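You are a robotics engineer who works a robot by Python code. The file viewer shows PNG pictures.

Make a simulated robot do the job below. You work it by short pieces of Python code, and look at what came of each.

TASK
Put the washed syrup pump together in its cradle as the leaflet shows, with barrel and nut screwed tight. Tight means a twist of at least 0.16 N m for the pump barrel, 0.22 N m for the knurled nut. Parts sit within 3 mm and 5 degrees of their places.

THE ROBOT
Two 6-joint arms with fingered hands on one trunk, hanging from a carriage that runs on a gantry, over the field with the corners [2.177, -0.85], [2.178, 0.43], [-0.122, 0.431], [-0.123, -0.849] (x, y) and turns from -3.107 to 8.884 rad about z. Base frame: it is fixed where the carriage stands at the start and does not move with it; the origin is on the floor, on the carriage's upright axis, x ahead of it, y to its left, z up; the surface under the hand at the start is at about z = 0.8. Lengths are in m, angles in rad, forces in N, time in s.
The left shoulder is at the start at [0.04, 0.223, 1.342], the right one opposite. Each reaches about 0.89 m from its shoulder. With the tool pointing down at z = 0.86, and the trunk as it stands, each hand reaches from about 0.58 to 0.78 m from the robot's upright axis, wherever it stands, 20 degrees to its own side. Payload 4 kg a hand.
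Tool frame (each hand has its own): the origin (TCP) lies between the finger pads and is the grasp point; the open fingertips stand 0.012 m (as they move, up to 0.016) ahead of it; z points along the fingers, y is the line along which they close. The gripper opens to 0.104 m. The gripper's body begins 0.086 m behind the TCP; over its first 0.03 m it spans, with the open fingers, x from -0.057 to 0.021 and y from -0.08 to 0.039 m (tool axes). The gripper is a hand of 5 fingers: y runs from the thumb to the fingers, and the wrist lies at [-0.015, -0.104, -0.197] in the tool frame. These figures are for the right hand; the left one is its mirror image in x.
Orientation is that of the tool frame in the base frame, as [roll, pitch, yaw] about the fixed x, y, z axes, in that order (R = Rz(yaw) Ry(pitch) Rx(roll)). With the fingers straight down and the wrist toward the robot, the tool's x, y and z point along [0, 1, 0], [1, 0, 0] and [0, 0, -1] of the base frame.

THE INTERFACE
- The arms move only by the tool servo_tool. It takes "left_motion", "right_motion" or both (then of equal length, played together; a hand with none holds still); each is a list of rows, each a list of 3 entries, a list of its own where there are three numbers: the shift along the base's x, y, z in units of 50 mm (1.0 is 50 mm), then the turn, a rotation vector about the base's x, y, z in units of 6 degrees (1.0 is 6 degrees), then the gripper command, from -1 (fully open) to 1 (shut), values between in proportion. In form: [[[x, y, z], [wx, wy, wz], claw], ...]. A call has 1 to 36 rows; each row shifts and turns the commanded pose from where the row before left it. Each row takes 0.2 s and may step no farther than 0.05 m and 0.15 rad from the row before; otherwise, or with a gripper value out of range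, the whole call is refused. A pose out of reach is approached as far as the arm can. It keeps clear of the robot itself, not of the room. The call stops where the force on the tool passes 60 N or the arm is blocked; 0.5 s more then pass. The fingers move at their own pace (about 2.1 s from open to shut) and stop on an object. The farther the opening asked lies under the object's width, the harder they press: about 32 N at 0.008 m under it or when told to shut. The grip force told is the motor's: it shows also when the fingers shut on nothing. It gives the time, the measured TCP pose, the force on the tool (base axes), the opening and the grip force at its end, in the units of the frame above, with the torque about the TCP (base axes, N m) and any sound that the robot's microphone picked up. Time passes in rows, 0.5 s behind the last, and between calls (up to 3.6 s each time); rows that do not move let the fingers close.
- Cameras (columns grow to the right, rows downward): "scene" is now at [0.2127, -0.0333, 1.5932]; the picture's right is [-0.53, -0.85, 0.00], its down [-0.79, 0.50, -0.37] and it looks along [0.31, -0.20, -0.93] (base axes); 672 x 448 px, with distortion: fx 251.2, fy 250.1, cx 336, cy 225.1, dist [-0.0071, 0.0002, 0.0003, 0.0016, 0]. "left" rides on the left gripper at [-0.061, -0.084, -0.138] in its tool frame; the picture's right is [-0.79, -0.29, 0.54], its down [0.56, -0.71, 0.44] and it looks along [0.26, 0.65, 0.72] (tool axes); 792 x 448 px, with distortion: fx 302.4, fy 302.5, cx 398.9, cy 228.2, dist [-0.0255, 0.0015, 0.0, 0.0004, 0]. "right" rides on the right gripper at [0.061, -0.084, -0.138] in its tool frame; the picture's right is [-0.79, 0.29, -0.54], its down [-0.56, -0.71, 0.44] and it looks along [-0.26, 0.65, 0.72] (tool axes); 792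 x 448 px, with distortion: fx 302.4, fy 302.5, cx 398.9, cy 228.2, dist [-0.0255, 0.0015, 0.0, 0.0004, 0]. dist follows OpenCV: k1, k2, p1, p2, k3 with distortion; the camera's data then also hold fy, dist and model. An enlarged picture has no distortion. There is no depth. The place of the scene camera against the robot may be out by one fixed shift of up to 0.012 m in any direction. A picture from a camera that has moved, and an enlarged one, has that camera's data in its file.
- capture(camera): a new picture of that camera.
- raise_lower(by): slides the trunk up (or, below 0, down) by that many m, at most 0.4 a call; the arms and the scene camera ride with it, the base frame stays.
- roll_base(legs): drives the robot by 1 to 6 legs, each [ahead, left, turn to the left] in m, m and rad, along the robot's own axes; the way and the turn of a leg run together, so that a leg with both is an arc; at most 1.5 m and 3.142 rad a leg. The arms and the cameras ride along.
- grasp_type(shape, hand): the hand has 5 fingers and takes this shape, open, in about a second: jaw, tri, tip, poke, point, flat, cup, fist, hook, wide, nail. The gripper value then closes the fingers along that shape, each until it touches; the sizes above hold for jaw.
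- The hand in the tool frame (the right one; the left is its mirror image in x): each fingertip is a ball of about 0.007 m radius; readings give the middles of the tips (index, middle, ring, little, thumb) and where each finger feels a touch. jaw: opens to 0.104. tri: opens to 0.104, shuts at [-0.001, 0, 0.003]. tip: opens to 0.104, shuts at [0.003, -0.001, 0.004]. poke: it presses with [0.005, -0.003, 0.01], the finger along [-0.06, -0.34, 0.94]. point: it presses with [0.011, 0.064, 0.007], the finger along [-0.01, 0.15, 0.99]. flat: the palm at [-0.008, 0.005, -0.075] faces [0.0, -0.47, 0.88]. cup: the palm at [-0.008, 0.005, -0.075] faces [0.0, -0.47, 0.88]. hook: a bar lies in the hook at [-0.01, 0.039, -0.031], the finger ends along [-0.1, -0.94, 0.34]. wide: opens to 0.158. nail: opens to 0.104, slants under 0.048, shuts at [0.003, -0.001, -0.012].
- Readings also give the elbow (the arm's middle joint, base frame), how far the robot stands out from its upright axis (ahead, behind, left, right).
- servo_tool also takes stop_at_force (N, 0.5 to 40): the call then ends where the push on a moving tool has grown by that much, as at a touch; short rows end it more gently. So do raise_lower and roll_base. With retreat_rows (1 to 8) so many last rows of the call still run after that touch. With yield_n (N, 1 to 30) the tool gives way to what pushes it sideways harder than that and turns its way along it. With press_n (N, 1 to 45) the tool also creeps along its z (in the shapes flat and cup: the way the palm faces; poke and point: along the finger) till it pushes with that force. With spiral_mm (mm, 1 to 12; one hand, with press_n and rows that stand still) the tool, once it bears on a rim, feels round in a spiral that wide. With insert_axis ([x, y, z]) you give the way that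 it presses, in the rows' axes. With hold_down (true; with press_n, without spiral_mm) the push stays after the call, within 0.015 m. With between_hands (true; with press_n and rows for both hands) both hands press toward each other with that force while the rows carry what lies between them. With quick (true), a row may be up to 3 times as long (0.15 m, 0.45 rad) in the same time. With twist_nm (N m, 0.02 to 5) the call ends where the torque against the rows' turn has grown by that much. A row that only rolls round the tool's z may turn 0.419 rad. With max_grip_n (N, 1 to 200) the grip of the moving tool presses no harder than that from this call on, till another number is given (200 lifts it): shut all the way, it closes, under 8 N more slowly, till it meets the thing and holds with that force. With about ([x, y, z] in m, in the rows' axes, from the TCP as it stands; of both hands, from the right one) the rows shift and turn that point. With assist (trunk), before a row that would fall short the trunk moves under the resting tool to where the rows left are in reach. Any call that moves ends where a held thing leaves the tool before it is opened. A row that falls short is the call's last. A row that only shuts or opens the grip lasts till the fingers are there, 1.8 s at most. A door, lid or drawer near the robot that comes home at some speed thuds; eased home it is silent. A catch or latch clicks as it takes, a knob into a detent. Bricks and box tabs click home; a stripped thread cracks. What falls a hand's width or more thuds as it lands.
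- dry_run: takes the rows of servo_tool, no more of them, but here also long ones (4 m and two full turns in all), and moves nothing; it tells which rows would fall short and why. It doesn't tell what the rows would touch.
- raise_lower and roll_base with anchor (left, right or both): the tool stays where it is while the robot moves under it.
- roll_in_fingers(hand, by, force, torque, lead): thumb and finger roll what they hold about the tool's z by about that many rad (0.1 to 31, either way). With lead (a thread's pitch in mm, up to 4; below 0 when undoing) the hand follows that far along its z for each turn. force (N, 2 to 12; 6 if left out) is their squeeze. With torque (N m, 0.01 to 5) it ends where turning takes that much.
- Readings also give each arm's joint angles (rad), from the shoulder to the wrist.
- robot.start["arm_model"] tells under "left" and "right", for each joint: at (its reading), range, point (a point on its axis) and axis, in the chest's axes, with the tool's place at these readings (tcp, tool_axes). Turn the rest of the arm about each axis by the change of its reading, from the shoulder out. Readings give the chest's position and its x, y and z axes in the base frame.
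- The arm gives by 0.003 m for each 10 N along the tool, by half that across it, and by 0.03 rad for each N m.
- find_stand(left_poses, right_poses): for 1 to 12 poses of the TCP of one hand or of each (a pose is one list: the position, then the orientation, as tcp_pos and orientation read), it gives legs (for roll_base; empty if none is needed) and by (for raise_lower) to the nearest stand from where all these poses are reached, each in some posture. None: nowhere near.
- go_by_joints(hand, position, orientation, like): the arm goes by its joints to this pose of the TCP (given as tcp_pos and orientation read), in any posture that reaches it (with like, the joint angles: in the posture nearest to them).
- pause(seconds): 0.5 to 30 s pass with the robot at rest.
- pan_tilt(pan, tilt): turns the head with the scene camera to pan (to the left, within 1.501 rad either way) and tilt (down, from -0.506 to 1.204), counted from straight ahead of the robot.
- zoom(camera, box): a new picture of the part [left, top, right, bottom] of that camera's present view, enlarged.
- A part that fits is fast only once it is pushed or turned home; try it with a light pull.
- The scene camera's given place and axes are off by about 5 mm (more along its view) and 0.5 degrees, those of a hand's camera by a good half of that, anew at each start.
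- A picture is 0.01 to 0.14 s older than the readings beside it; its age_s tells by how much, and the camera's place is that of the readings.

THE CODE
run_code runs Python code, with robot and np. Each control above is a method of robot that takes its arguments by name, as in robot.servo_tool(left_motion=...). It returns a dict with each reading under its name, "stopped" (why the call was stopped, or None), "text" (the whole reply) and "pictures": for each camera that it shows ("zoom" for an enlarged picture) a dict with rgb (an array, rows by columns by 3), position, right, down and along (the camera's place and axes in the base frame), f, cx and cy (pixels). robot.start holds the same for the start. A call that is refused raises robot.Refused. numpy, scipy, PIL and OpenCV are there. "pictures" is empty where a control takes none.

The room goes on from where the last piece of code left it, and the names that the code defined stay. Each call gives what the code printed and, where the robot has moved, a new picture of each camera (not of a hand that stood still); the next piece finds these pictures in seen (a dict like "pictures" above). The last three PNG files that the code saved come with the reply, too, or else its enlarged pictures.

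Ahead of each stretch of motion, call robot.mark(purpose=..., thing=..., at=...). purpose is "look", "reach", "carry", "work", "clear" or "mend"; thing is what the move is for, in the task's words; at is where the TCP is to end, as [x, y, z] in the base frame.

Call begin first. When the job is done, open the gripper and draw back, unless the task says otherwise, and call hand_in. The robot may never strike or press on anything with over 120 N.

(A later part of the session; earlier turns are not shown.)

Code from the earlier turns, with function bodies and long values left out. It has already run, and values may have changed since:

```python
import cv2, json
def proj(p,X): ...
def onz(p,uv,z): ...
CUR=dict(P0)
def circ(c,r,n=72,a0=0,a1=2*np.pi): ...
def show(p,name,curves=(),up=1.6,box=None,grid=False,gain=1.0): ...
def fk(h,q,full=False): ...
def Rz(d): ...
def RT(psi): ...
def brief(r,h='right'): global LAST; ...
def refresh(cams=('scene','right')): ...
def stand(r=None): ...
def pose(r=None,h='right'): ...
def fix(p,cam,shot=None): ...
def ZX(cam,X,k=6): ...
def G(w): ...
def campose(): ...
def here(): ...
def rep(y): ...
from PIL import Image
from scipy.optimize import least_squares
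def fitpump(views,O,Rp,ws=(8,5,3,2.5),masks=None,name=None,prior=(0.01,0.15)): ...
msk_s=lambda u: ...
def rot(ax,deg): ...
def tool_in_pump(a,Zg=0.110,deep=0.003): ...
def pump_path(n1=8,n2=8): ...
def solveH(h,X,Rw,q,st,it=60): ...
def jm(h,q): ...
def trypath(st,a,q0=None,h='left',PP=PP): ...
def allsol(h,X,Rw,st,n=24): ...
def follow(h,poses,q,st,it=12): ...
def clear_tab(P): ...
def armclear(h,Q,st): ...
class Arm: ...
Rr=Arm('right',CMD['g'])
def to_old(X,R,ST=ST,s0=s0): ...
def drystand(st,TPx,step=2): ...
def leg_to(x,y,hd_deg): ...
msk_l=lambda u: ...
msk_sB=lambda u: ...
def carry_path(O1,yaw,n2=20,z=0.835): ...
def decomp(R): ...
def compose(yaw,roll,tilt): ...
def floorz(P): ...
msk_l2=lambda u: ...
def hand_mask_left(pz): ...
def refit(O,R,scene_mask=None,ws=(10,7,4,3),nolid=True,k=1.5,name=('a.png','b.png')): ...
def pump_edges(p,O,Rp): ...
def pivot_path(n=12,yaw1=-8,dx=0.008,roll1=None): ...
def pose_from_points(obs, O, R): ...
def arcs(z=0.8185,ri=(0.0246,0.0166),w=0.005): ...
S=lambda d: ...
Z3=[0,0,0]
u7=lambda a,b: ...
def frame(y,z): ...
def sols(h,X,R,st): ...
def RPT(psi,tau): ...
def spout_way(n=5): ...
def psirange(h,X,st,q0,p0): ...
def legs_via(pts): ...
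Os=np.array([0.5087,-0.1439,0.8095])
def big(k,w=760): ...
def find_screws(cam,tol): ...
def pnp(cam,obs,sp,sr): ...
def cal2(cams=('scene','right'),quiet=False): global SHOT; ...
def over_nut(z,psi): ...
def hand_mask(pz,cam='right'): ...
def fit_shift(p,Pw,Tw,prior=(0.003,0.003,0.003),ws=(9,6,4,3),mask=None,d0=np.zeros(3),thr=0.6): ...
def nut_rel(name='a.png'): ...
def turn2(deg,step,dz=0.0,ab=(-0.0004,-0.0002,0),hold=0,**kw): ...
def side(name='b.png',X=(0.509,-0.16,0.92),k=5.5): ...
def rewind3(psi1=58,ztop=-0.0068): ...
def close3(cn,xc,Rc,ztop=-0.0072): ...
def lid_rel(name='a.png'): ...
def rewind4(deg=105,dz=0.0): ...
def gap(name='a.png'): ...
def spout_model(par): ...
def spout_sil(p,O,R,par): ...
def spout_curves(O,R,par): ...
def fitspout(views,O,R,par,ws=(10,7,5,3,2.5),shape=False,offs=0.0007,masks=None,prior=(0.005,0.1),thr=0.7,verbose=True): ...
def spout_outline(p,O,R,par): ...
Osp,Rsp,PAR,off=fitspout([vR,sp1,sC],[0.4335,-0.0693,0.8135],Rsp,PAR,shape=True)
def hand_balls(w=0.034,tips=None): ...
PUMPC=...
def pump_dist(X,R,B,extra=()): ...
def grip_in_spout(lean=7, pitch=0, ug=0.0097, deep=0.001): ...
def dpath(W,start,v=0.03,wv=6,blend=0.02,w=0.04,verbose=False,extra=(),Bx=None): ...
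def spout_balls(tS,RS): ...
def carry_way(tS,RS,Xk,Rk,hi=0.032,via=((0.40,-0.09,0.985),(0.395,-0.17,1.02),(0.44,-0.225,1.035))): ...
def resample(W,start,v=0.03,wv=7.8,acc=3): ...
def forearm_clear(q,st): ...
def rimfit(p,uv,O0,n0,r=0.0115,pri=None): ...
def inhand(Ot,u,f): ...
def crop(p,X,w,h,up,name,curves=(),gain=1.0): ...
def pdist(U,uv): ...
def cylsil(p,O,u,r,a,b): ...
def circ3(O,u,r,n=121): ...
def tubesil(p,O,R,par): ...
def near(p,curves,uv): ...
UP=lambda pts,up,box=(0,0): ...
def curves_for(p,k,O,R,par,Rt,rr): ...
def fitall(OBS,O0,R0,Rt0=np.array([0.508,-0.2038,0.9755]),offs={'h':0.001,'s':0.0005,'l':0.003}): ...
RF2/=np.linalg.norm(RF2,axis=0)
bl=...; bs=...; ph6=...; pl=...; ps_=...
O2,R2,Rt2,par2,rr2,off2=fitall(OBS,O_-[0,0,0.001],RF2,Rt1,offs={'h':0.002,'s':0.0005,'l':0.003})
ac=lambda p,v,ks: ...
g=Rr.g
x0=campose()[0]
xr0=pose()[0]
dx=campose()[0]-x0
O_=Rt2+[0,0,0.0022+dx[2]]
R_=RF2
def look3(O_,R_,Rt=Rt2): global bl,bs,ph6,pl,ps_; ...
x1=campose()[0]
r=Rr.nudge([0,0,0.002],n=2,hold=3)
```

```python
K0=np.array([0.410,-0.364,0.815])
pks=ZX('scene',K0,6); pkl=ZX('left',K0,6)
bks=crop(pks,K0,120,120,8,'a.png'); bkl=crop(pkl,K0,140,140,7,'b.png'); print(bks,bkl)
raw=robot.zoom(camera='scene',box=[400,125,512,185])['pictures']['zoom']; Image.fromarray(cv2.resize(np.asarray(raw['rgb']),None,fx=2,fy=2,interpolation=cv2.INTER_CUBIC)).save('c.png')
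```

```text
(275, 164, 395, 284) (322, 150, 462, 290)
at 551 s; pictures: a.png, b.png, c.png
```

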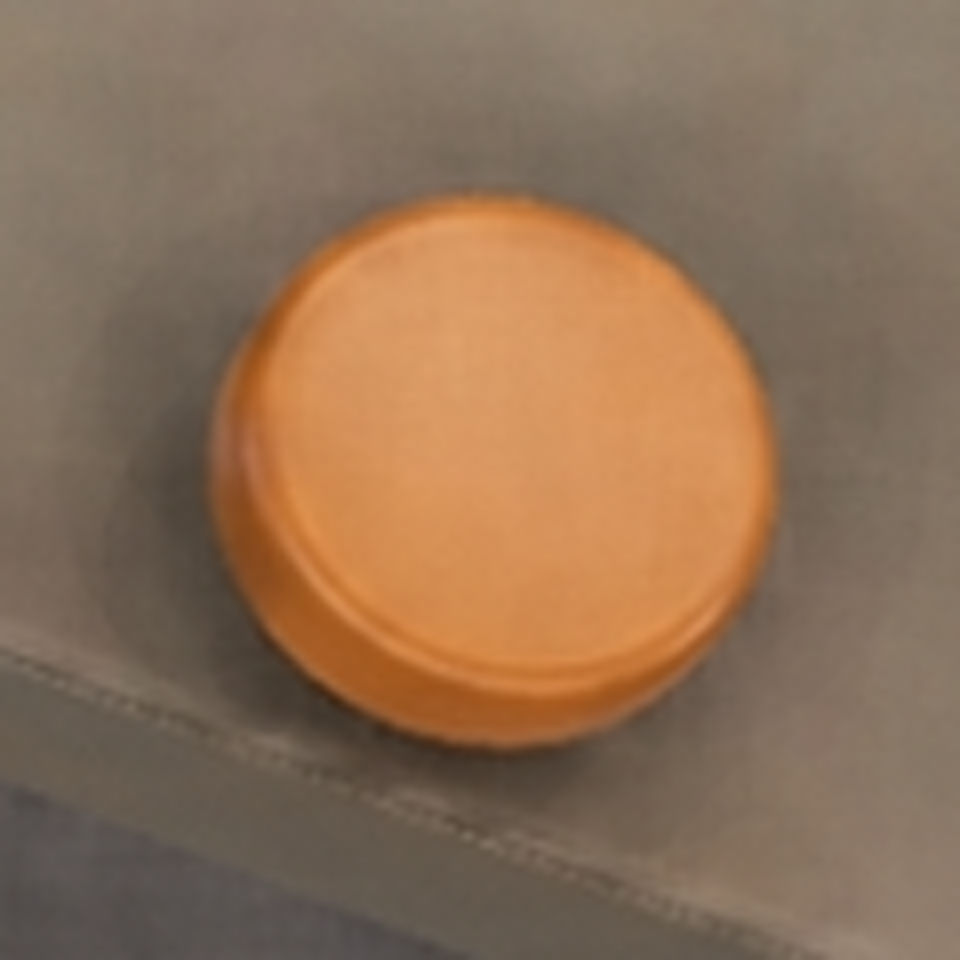

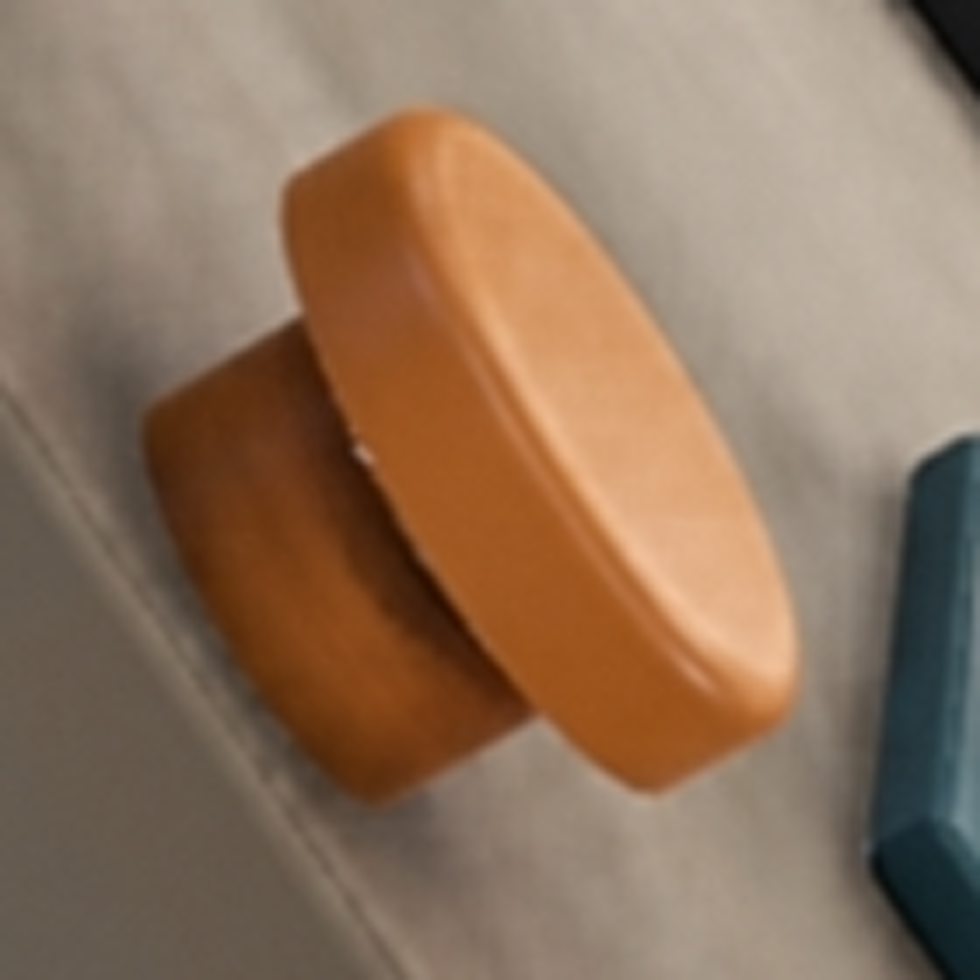

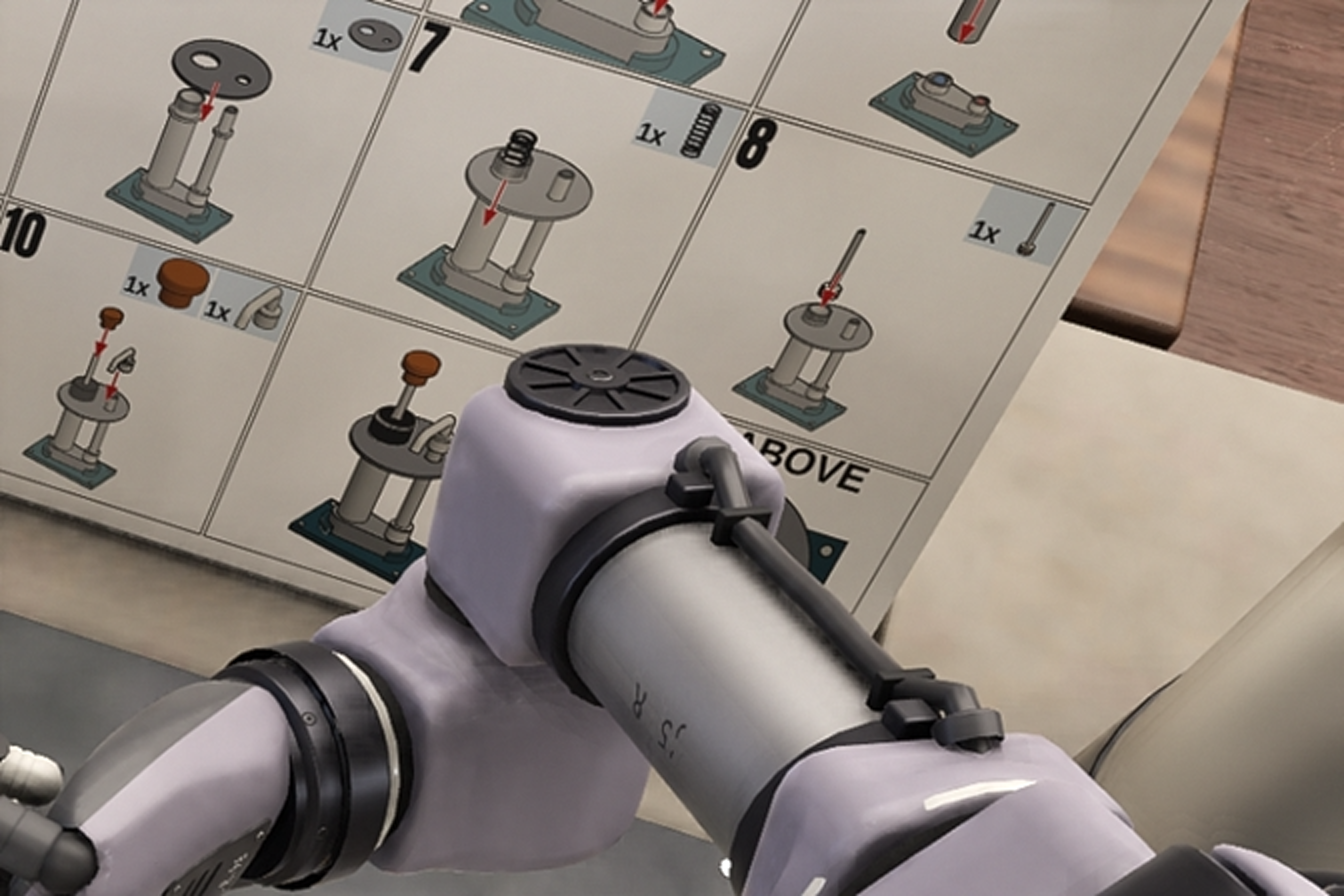

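```python
def knob_contour(p,X,rad=0.035):
    im=np.asarray(p['rgb']).astype(np.float32); up=3
    im=cv2.resize(im,None,fx=up,fy=up,interpolation=cv2.INTER_CUBIC)
    s=(im[...,0]-im[...,2])/(im[...,0]+im[...,2]+20)
    u=(proj(p,np.array(X)).ravel()+0.5)*up-0.5; rp=rad*p['f']/np.linalg.norm(X-p['position'])*up
    yy,xx=np.mgrid[:s.shape[0],:s.shape[1]]; m=((s>0.27)&(np.hypot(xx-u[0],yy-u[1])<rp)).astype(np.uint8)
    cs,_=cv2.findContours(m,cv2.RETR_EXTERNAL,cv2.CHAIN_APPROX_NONE); c=max(cs,key=cv2.contourArea)[:,0].astype(float)
    return (c[::6]+0.5)/up-0.5
def knob_hulls(p,O,u,kp):
    r1,h1,r2,h2,fl=kp
    A=np.vstack([circ3(O,u,r1,49),circ3(O+u*h1,u,r1,49)])
    B=np.vstack([circ3(O+u*h1,u,r2,73)]+[circ3(O+u*(h2-fl+fl*np.sin(a)),u,r2-fl+fl*np.cos(a),73) for a in np.linspace(0,np.pi/2,4)])
    from scipy.spatial import ConvexHull
    out=[]
    for W in(A,B):
        U=proj(p,W); h=ConvexHull(U); out.append((h.equations,W[np.r_[h.vertices,h.vertices[0]]]))
    return out
def knob_res(p,O,u,kp,c): return np.minimum(*[(c@e[:,:2].T+e[:,2]).max(1) for e,_ in knob_hulls(p,O,u,kp)])
cks=knob_contour(pks,K0); ckl=knob_contour(pkl,K0)
def res(x):
    O=np.array([x[0],x[1],0.8015]); return np.concatenate([knob_res(pks,O,Z3 if np.ndim(Z3) and np.linalg.norm(Z3)>0 else np.array([0,0,1.]),x[2:7],cks)-x[9],knob_res(pkl,O+[0,x[7],x[8]],np.array([0,0,1.]),x[2:7],ckl)-x[9],[(x[7]-0.0025)/0.001,(x[8]+0.001)/0.001,x[9]/0.1]])
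s=least_squares(res,[0.410,-0.364,0.013,0.015,0.021,0.027,0.002,0.002,-0.001,0],x_scale=[1e-3]*9+[1],loss='soft_l1',f_scale=0.5); print(s.x.round(4),np.median(abs(s.fun)))
KN=np.array([s.x[0],s.x[1],0.8015]); KP=s.x[2:7]; ZU=np.array([0,0,1.])
show(pks,'a.png',[h for _,h in knob_hulls(pks,KN,ZU,KP)],up=8,box=bks); show(pkl,'b.png',[h for _,h in knob_hulls(pkl,KN+[0,s.x[7],s.x[8]],ZU,KP)],up=7,box=bkl)
print(PUMPC,Os)
```

```text
[ 0.408  -0.3629  0.0128  0.0175  0.0203  0.0247  0.      0.0007 -0.0032  0.0115] 0.5149186947702883
[(0, 0.0185, 0.0205, 0.133), (0.06, 0.008, 0.038, 0.166), (0.026, 0.066, 0.1335, 0.1375), (0, 0.0237, 0.1375, 0.163), (0, 0.005, 0.163, 0.229), (0, 0.0236, 0, 0.0205), (0.06, 0.0156, 0, 0.038)] [ 0.5087 -0.1439  0.8095]
at 551 s; pictures: a.png, b.png
```

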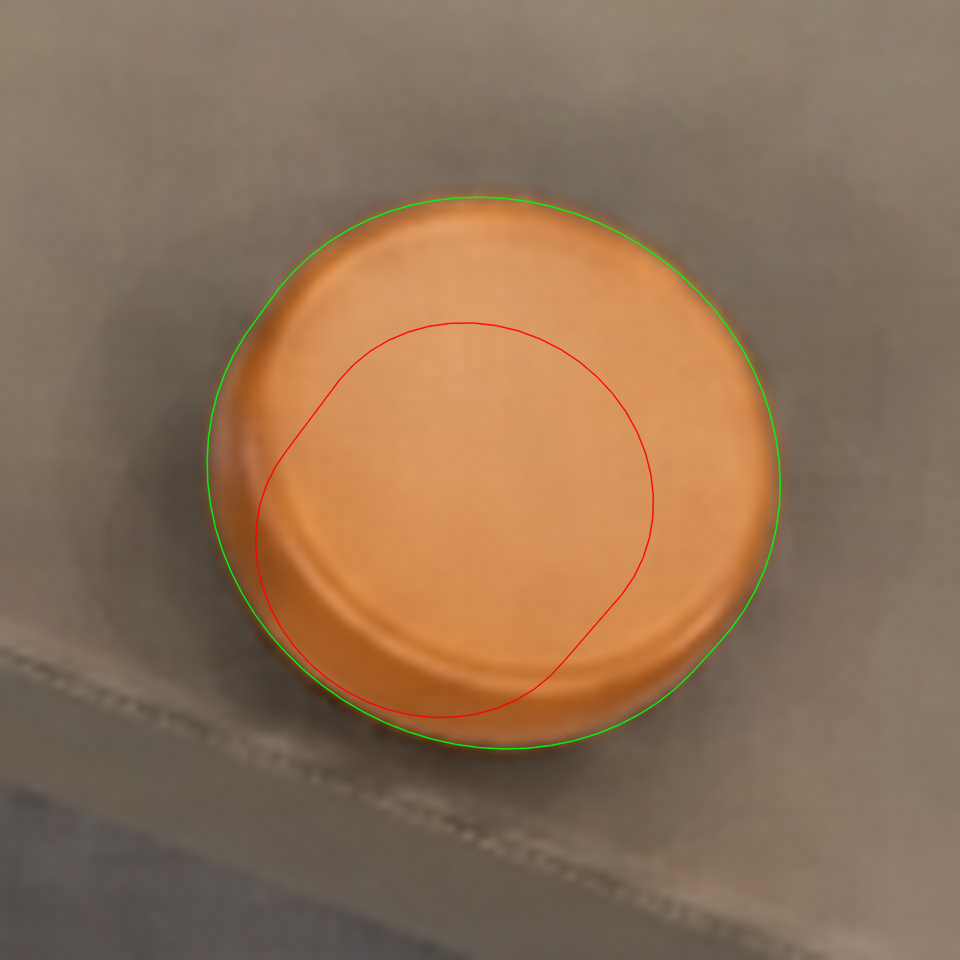

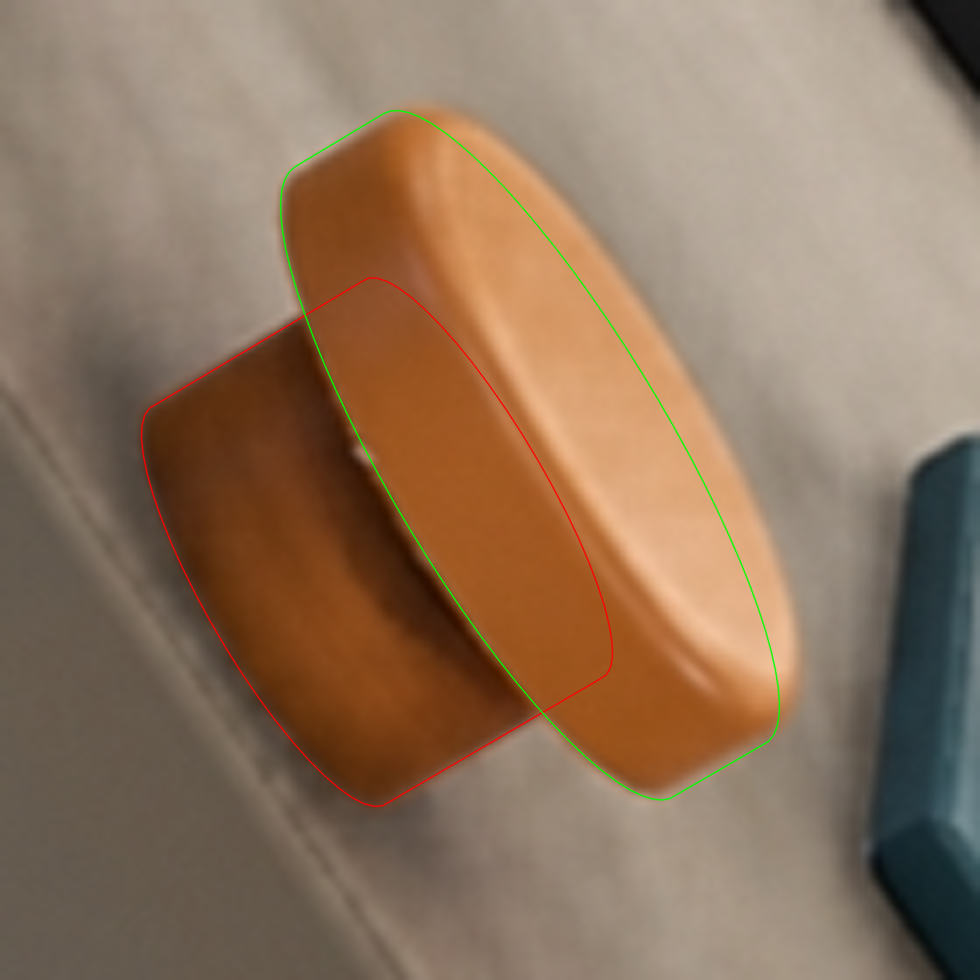

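```python
def knob_contour(p,X,rad=0.035,thr=0.085,step=6):
    im=np.asarray(p['rgb']).astype(np.float32); up=3
    im=cv2.resize(cv2.GaussianBlur(im,(0,0),0.6),None,fx=up,fy=up,interpolation=cv2.INTER_CUBIC)
    s=(im[...,0]-im[...,1])/(im[...,0]+im[...,1]+20); d=im[...,0]-im[...,1]
    u=(proj(p,np.array(X)).ravel()+0.5)*up-0.5; rp=rad*p['f']/np.linalg.norm(X-p['position'])*up
    yy,xx=np.mgrid[:s.shape[0],:s.shape[1]]; m=(((s>thr+0.05)|(d>38))&(np.hypot(xx-u[0],yy-u[1])<rp)).astype(np.uint8)
    cs,_=cv2.findContours(m,cv2.RETR_EXTERNAL,cv2.CHAIN_APPROX_NONE); c=max(cs,key=cv2.contourArea)[:,0].astype(float)
    return (c[::step]+0.5)/up-0.5
cks=knob_contour(pks,K0); ckl=knob_contour(pkl,K0)
def res(x):
    O=np.array([x[0],x[1],0.8015]); return np.concatenate([knob_res(pks,O,ZU,x[2:7],cks),knob_res(pkl,O+[0,x[7],x[8]],ZU,x[2:7],ckl),[(x[7]-0.0025)/0.001,(x[8]+0.001)/0.001,(x[6]-0.002)/0.0003]])
s=least_squares(res,[0.408,-0.363,0.0125,0.017,0.020,0.028,0.002,0.001,-0.003],x_scale=[1e-3]*9,loss='soft_l1',f_scale=0.5); print(s.x.round(4),np.median(abs(s.fun)))
KN=np.array([s.x[0],s.x[1],0.8015]); KP=s.x[2:7]
show(pks,'a.png',[h for _,h in knob_hulls(pks,KN,ZU,KP)],up=8,box=bks); show(pkl,'b.png',[h for _,h in knob_hulls(pkl,KN+[0,s.x[7],s.x[8]],ZU,KP)],up=7,box=bkl)
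st=stand(); qn=np.array(LAST['right_joint angles']); print(st,qn)
for psi in (70,90,110,130,150):
    out=[]
    for X in (KN+[0,0,0.08],KN+[0,0,0.024],[0.5087,-0.1439,1.085],[0.5087,-0.1439,1.01]):
        best=None
        for seed in ([0.3,0,0,1.3,-0.3,-1.3,0.5],[0.3,0.3,0,1.3,0.5,-1.3,2.0],[0.3,0.5,0,1.3,1.0,-1.3,2.5]):
            q,e=solveH('right',X,RT(psi),np.array(seed),st,80)
            if e<1e-3 and (best is None or np.abs(q-qn).sum()<np.abs(best-qn).sum()): best=q
        out.append(None if best is None else (best.round(2).tolist(),round(jm('right',best),2)))
    print(psi,*out,sep='\n   ')
```

```text
[ 0.4077 -0.3628  0.0129  0.0173  0.0201  0.0277  0.0019  0.0007 -0.0032] 0.20516756337855213
[-0.0553, -0.4182, 1.427, np.float64(63.775731829746725)] [ 0.297  0.691  0.     0.567  2.323 -1.847  2.709]
70
   ([-0.79, 0.63, 0.0, 2.03, 0.25, -0.55, 0.32], np.float64(0.36))
   ([-0.68, 0.48, 0.0, 1.86, 0.36, -0.51, 0.07], np.float64(0.47))
   ([0.12, 0.59, 0.0, 2.05, 0.57, -1.44, 0.17], np.float64(0.46))
   ([0.05, 0.49, 0.0, 1.91, 0.48, -1.27, 0.06], np.float64(0.61))
90
   ([-0.8, 0.81, 0.0, 2.03, 0.71, -0.49, -0.18], np.float64(0.35))
   ([-0.66, 0.63, 0.0, 1.86, 0.85, -0.55, -0.49], np.float64(0.49))
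   ([0.14, 0.72, 0.0, 1.99, 0.9, -1.37, -0.15], np.float64(0.53))
   ([0.09, 0.59, 0.0, 1.85, 0.81, -1.27, -0.29], np.float64(0.66))
110
   ([-0.74, 0.95, 0.0, 2.0, 1.2, -0.57, -0.75], np.float64(0.41))
   ([-0.59, 0.73, 0.0, 1.81, 1.22, -0.71, -0.99], np.float64(0.56))
   ([0.23, 0.75, 0.0, 1.87, 1.16, -1.46, -0.53], np.float64(0.55))
   ([0.18, 0.63, 0.0, 1.74, 1.07, -1.38, -0.68], np.float64(0.63))
130
   ([-0.61, 0.96, 0.0, 1.93, 1.46, -0.84, -1.2], np.float64(0.54))
   ([-0.47, 0.74, 0.0, 1.73, 1.37, -0.97, -1.36], np.float64(0.68))
   ([0.36, 0.7, 0.0, 1.72, 1.3, -1.66, -0.89], np.float64(0.34))
   ([0.31, 0.61, 0.0, 1.58, 1.19, -1.59, -1.05], np.float64(0.42))
150
   ([-0.45, 0.89, 0.0, 1.85, 1.48, -1.18, -1.51], np.float64(0.66))
   ([-0.34, 0.7, 0.0, 1.65, 1.35, -1.28, -1.65], np.float64(0.73))
   ([0.5, 0.62, 0.0, 1.56, 1.31, -1.92, -1.22], np.float64(0.09))
   ([0.45, 0.54, 0.0, 1.41, 1.18, -1.83, -1.39], np.float64(0.18))
at 551 s; pictures: a.png, b.png
```

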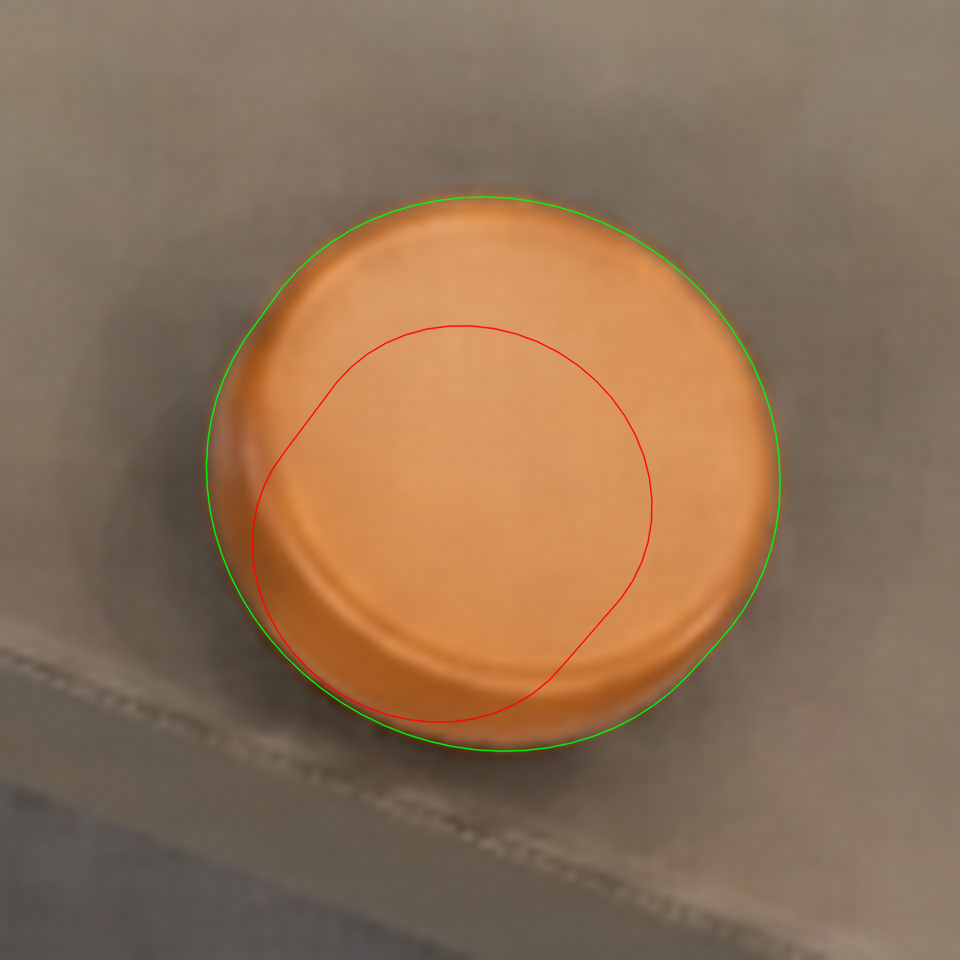

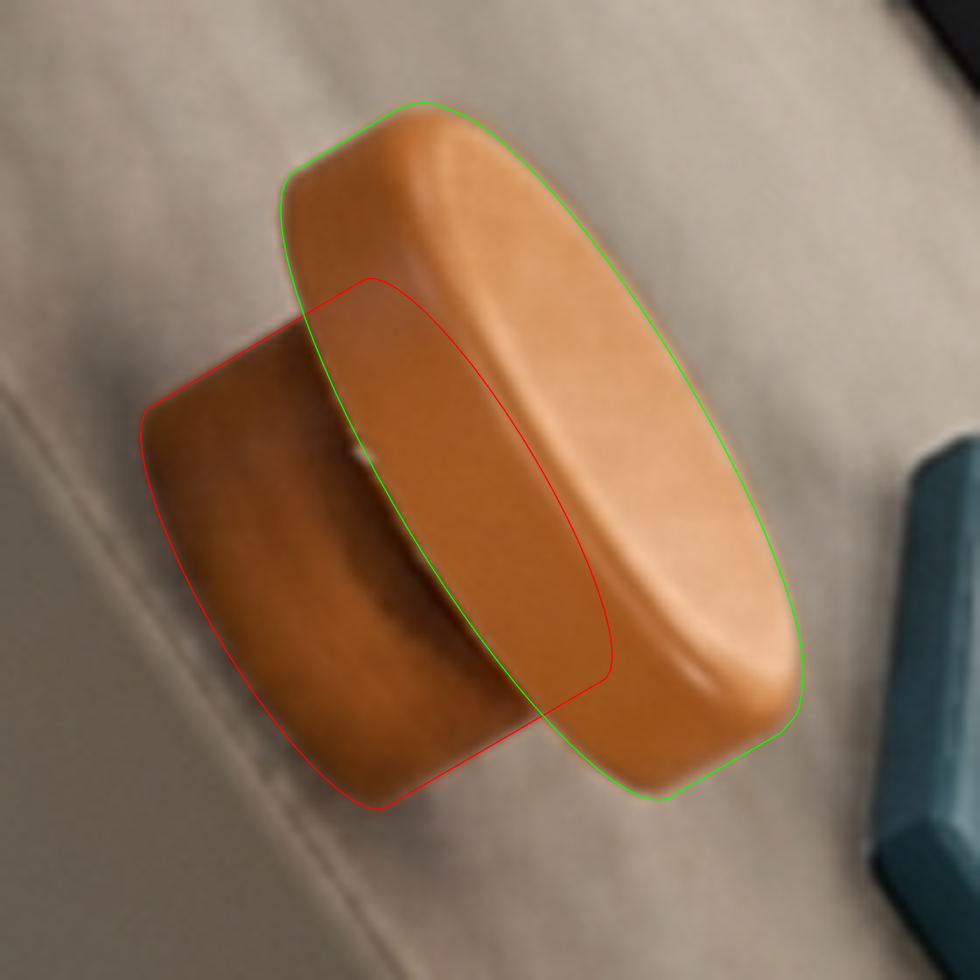

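```python
from scipy.interpolate import CubicSpline
start=here(); st=stand(); H=Rz(st[3])
SPB=np.array([[*(Rt2+[0,0,-0.0143]+RF2@c),0.006] for c in spout_model(PAR)]+[[*(Rt2+[0,0,z]),0.013] for z in(-0.008,-0.002)])
def spout_clear(X,R,B):
    W=B[:,:3]@R.T+X; return (np.linalg.norm(W[:,None]-SPB[None,:,:3],axis=2)-B[:,3,None]-SPB[None,:,3]).min()
def to_knob(psi,vias,hi=0.05):
    X1=start[0]+[0.002,-0.042,0.002]; R1_=start[1]; Xe=KN+[0,0,0.026+hi]
    q1,e=solveH('right',X1,R1_,qn,st,60); q3,e3=solveH('right',Xe,RT(psi),np.array([-0.7,0.4,0,2.0,-0.2,-0.6,0.8]),st,80)
    Rof=lambda s:H@fk('right',q1*(1-s)+q3*s)[1]; Xof=lambda s:H@fk('right',q1*(1-s)+q3*s)[0]+st[:3]
    if vias is None: f=Xof
    else: f=CubicSpline(np.linspace(0,1,len(vias)+2),[X1,*vias,Xe],bc_type='natural')
    return [(X1,R1_)]+[(f(s),Rof(s)) for s in np.linspace(0,1,17)[1:-1]]+[(Xe,RT(psi))],q1,q3,[Xof(s).round(3).tolist() for s in(0.25,0.5,0.75)]
Bo=hand_balls(0.06); Bo1=hand_balls(0.036)
for psi in (-20,0,20,40,60,80):
    W,q1,q3,xs=to_knob(psi,[(0.49,-0.29,0.975),(0.46,-0.335,0.955),(0.425,-0.357,0.92)]); P=resample(W,start)
    Q=follow('right',P,qn,st)
    print(psi,len(P),q3.round(2),xs,'followed',len(Q)-1,'jm',round(min(jm('right',q) for q in Q),2),'maxdq',abs(np.diff(Q,axis=0)).max().round(2),'pump',[round(min(pump_dist(X,R,Bo)[0],spout_clear(X,R,Bo))*1000) for X,R in P[3::2]],'table',round(min(pump_dist(X,R,Bo)[3] for X,R in P),3),'urn',round(min(forearm_clear(q,st)[1] for q in Q),3))
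    print('   ',Rr.ok(Rr.rows(P,start))[1].split('\n')[0])
```

```text
-20 27 [-0.44  0.06  0.    1.9  -0.6  -1.42  1.57] [[0.387, -0.303, 0.831], [0.348, -0.356, 0.755], [0.37, -0.366, 0.767]] followed 27 jm 0.11 maxdq 0.24 pump [27, 34, 40, 47, 56, 69, 84, 86, 75, 69, 79, 93] table 0.064 urn 0.048
    every row is in reach
0 28 [-0.55  0.12  0.    1.95 -0.53 -1.19  1.34] [[0.395, -0.306, 0.826], [0.358, -0.363, 0.751], [0.375, -0.373, 0.764]] followed 28 jm 0.14 maxdq 0.2 pump [28, 36, 43, 50, 60, 73, 88, 97, 90, 88, 99, 117, 116] table 0.064 urn 0.039
    every row is in reach
20 30 [-0.64  0.23  0.    1.99 -0.4  -0.97  1.11] [[0.409, -0.31, 0.827], [0.376, -0.371, 0.752], [0.387, -0.382, 0.766]] followed 30 jm 0.14 maxdq 0.16 pump [29, 37, 45, 53, 62, 73, 88, 104, 104, 102, 110, 108, 105, 105] table 0.064 urn 0.028
    every row is in reach
40 32 [-0.72  0.37  0.    2.01 -0.2  -0.77  0.85] [[0.428, -0.313, 0.833], [0.4, -0.378, 0.762], [0.404, -0.392, 0.775]] followed 32 jm 0.14 maxdq 0.18 pump [30, 39, 47, 55, 64, 75, 88, 103, 116, 115, 108, 101, 97, 97, 99] table 0.064 urn 0.018
    every row is in reach
60 34 [-0.77  0.53  0.    2.02  0.08 -0.61  0.51] [[0.449, -0.312, 0.846], [0.424, -0.378, 0.781], [0.42, -0.397, 0.789]] followed 34 jm 0.14 maxdq 0.19 pump [29, 41, 48, 57, 67, 77, 89, 104, 115, 110, 102, 94, 90, 90, 95, 99] table 0.064 urn 0.009
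    every row is in reach
80 36 [-0.79  0.7   0.    2.03  0.48 -0.51  0.06] [[0.468, -0.305, 0.869], [0.441, -0.367, 0.812], [0.428, -0.395, 0.81]] followed 36 jm 0.14 maxdq 0.18 pump [27, 37, 50, 59, 70, 80, 92, 102, 106, 103, 94, 87, 83, 84, 91, 95, 98] table 0.064 urn 0.004
    every row is in reach
at 551 s; pictures: scene
```

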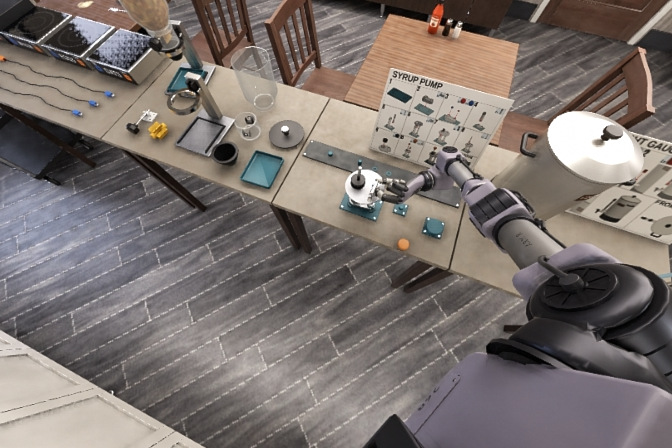

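```python
refresh(('scene','left'))
psn=fix(CUR['scene'],'scene')
print('lid knob',[onz(psn,(611,133),z).round(3) for z in(1.2,1.25,1.3)],'handle',[onz(psn,(522,152),z).round(3) for z in(1.05,1.1,1.15)])
def urn_clear(q,X,R):
    Wj=fk('right',q,True)[2]@H.T+st[:3]
    B=[[*(Wj[4]+(Wj[2]-Wj[4])*s),0.06] for s in np.linspace(0,1,9)]+[[*(Wj[2]+(Wj[1]-Wj[2])*s),0.07] for s in np.linspace(0,1,5)]
    B=np.vstack([B,np.c_[Bo[:,:3]@R.T+X,Bo[:,3]]])
    d1=(np.hypot(np.maximum(np.hypot(B[:,0]-0.715,B[:,1]+0.69)-0.125,0),np.maximum(B[:,2]-1.25,0))-B[:,3]).min()
    d2=(np.linalg.norm(B[:,:3]-[0.72,-0.56,1.10],axis=1)-B[:,3]-0.055).min(); d3=(np.linalg.norm(B[:,:3]-[0.53,-0.70,0.92],axis=1)-B[:,3]-0.07).min()
    return round(min(d1,d2,d3)*1000)
PSI=15
W,q1,q3,xs=to_knob(PSI,[(0.48,-0.285,0.97),(0.445,-0.33,0.945),(0.418,-0.355,0.912)]); P=resample(W,start); Q=follow('right',P,qn,st)
print(len(P),[urn_clear(q,X,R) for q,(X,R) in zip(Q[1:],P)])
print([round(min(pump_dist(X,R,Bo1 if i<5 else Bo)[0],spout_clear(X,R,Bo1 if i<5 else Bo))*1000) for i,(X,R) in enumerate(P)])
print([round(pump_dist(X,R,Bo)[3]*1000) for i,(X,R) in enumerate(P)])
print(Rr.ok(Rr.rows(P,start))[1].split('\n')[0])
show(psn,'a.png',[circ([0.715,-0.69,0.80],0.125),circ([0.715,-0.69,1.2],0.125),np.array([[0.72,-0.56,1.10]]),np.array([[0.51,-0.70,0.90]]),np.array([p[0] for p in P])],up=3,box=(340,80,672,330))
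```

```text
lid knob [array([ 0.714, -0.692,  1.2  ]), array([ 0.647, -0.645,  1.25 ]), array([ 0.58 , -0.599,  1.3  ])] handle [array([ 0.736, -0.582,  1.05 ]), array([ 0.683, -0.555,  1.1  ]), array([ 0.63 , -0.528,  1.15 ])]
30 [81, 64, 48, 42, 30, 25, 27, 34, 44, 57, 70, 85, 100, 104, 109, 115, 123, 132, 144, 159, 176, 196, 204, 212, 216, 221, 225, 229, 231, 231]
[5, 14, 21, 25, 28, 32, 35, 37, 40, 44, 48, 54, 60, 68, 76, 85, 94, 98, 94, 93, 93, 93, 96, 102, 111, 111, 109, 108, 108, 108]
[66, 67, 72, 91, 108, 126, 143, 138, 133, 128, 122, 117, 112, 107, 103, 99, 95, 91, 87, 84, 81, 78, 75, 73, 70, 68, 67, 66, 65, 64]
every row is in reach
at 551 s; pictures: scene, a.png
```

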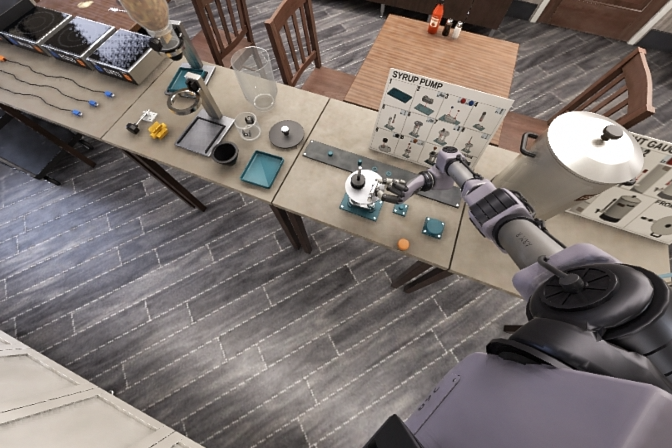

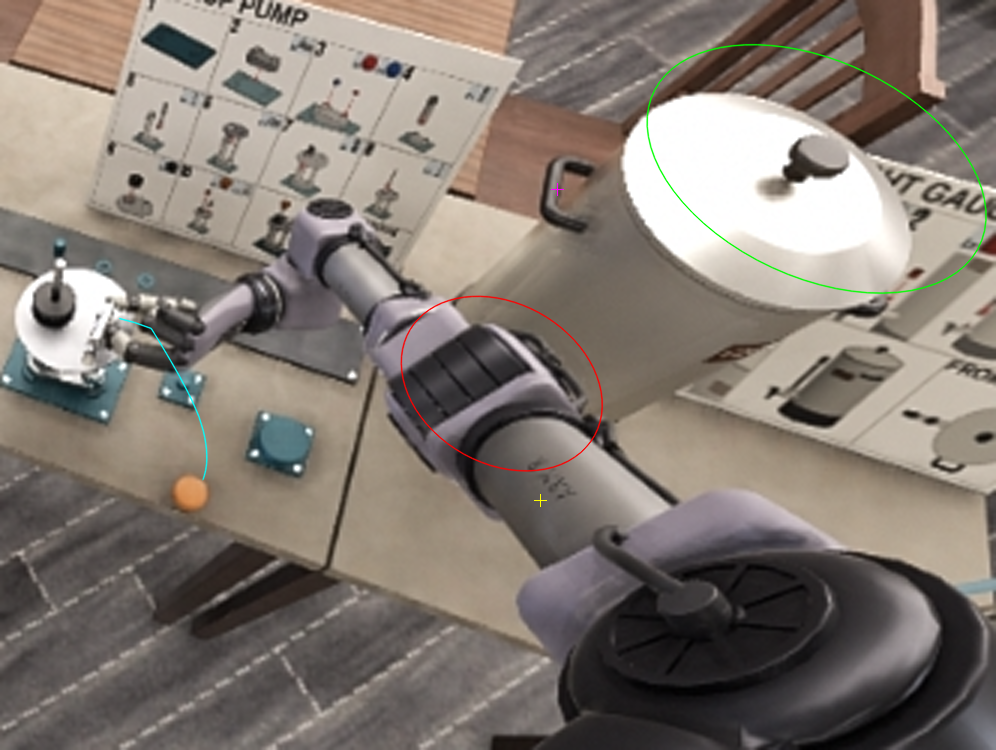

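```python
def to_knob(psi,vias,hi=0.05,back=(0.001,-0.034,0.001)):
    X1=start[0]+back; R1_=start[1]; Xe=KN+[0,0,0.026+hi]
    q1,e=solveH('right',X1,R1_,qn,st,60); q3,e3=solveH('right',Xe,RT(psi),np.array([-0.7,0.4,0,2.0,-0.2,-0.6,0.8]),st,80)
    Rof=lambda s:H@fk('right',q1*(1-s)+q3*s)[1]
    f=CubicSpline(np.linspace(0,1,len(vias)+2),[X1,*vias,Xe],bc_type='natural')
    return [(X1,R1_)]+[(f(s),Rof(s)) for s in np.linspace(0,1,17)[1:-1]]+[(Xe,RT(psi))]
for vias in ([(0.462,-0.272,0.958),(0.432,-0.32,0.932),(0.413,-0.352,0.905)],[(0.455,-0.275,0.945),(0.428,-0.32,0.92),(0.412,-0.352,0.90)]):
    W=to_knob(PSI,vias,hi=0.04); P=resample(W,start,v=0.02); Q=follow('right',P,qn,st)
    print(len(P),[urn_clear(q,X,R) for q,(X,R) in zip(Q[1:],P)])
    print([round(min(pump_dist(X,R,Bo1 if i<8 else Bo)[0],spout_clear(X,R,Bo1 if i<8 else Bo))*1000) for i,(X,R) in enumerate(P)])
    print([round(pump_dist(X,R,Bo)[3]*1000) for i,(X,R) in enumerate(P)])
    print(Rr.ok(Rr.rows(P,start))[1].split('\n')[0])
```

```text
30 [84, 73, 56, 57, 46, 41, 43, 50, 60, 72, 85, 99, 113, 120, 125, 131, 138, 148, 159, 173, 190, 198, 206, 213, 216, 220, 224, 228, 230, 231]
[5, 9, 16, 16, 17, 18, 19, 22, 24, 28, 34, 41, 50, 60, 70, 79, 89, 87, 85, 86, 86, 88, 92, 99, 108, 112, 110, 110, 109, 109]
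[66, 66, 67, 82, 99, 115, 130, 128, 122, 116, 110, 104, 99, 94, 90, 87, 84, 81, 78, 76, 74, 72, 69, 66, 63, 60, 58, 56, 55, 54]
every row is in reach
30 [84, 73, 56, 59, 49, 45, 47, 53, 62, 73, 86, 99, 113, 127, 132, 138, 146, 155, 166, 179, 193, 198, 206, 212, 216, 220, 224, 228, 230, 231]
[5, 9, 16, 15, 13, 12, 14, 19, 19, 25, 33, 42, 51, 61, 70, 79, 87, 82, 81, 82, 83, 85, 90, 98, 108, 112, 110, 110, 110, 109]
[66, 66, 67, 80, 93, 107, 120, 116, 109, 102, 96, 90, 85, 81, 78, 76, 74, 72, 70, 69, 68, 67, 65, 63, 61, 59, 57, 56, 55, 54]
every row is in reach
at 551 s; pictures: scene
```

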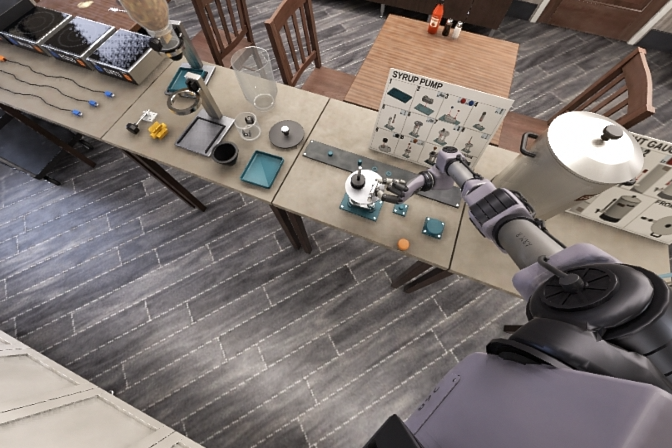

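```python
robot.mark(purpose='clear',thing='spout',at=(start[0]+[0.001,-0.037,0.001]).round(4).tolist())
r=Rr.run([[[0,0,0],[0,0,0],G(0.036)]])
if 'right_touch' not in r['text'] and r['right_width']>0.03:
    refresh(('right',)); start=here(); qn=np.array(r['right_joint angles'])
    W=to_knob(PSI,[(0.468,-0.278,0.965),(0.436,-0.322,0.937),(0.414,-0.352,0.906)],hi=0.04,back=(0.001,-0.037,0.001)); P=resample(W,start,v=0.02); Q=follow('right',P,qn,st)
    print(len(P),min(urn_clear(q,X,R) for q,(X,R) in zip(Q[1:],P)),[round(min(pump_dist(X,R,Bo1 if i<8 else Bo)[0],spout_clear(X,R,Bo1 if i<8 else Bo))*1000) for i,(X,R) in enumerate(P)][:12])
    rows=Rr.rows(P,start,[G(0.036) if i<10 else G(0.056) for i in range(len(P))])
    robot.mark(purpose='reach',thing='knob',at=(KN+[0,0,0.026]).round(4).tolist())
    r=Rr.run(rows)
    cal2(('scene','right')); refresh(('left',))
    pk=ZX('right',KN+[0,0,0.02],3); show(pk,'a.png',[h for _,h in knob_hulls(pk,KN,ZU,KP)],up=1.6)
    side('b.png',X=(0.49,-0.17,0.95),k=6)
    ps_=ZX('scene',np.array([0.49,-0.18,0.96]),6); show(ps_,'c.png',sum([curves_for(ps_,k,O_,RF2,par2,Rt2,rr2) for k in('top','tube','end')],[]),up=1.6)
```

```text
t 552.4 stop None pos [0.5086, -0.2059, 0.9755] psi -176.0 zaxis [-0.061  0.995  0.074] F [0.4, -0.8, 0.5] T [0.0, -0.03, 0.0] w 0.0372 gf 0.0
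    right joints allow a turn about the tool's z of: [0.0, -2.269]
    right_mean force: [-0.15, 0.37, -0.71]
30 34 [5, 9, 17, 19, 22, 24, 26, 29, 32, 35, 39, 45]
t 558.8 stop None pos [0.4062, -0.363, 0.8668] psi 15.1 zaxis [ 0.005 -0.006 -1.   ] F [-1.8, 0.3, 0.2] T [-0.02, -0.02, 0.0] w 0.055 gf 0.0
    right joints allow a turn about the tool's z of: [1.571, -3.316]
scene [-0.1 -0.2  0.2 -0.1  0.2 -0.2] {'c_nl': 1.1, 'c_nr': 0.9, 'p_fl': 0.7, 'p_fr': 1.6, 's_fl': 0.7, 's_fr': 0.3, 's_nl': 1.1}
right [-1.   0.5 -0.4 -1.2  0.4  0.1] {'c_fr': 0.4, 'c_nl': 0.4, 'c_nr': 2.0, 'p_fl': 0.7, 'p_fr': 0.4, 'p_nl': 0.2, 'p_nr': 0.1}
tcp by cam [ 0.406  -0.3633  0.8668] read [ 0.4062 -0.363   0.8668] tool z [ 0.004 -0.007 -1.   ] psi 14.9
at 559 s; pictures: scene, right, a.png, b.png, c.png
```

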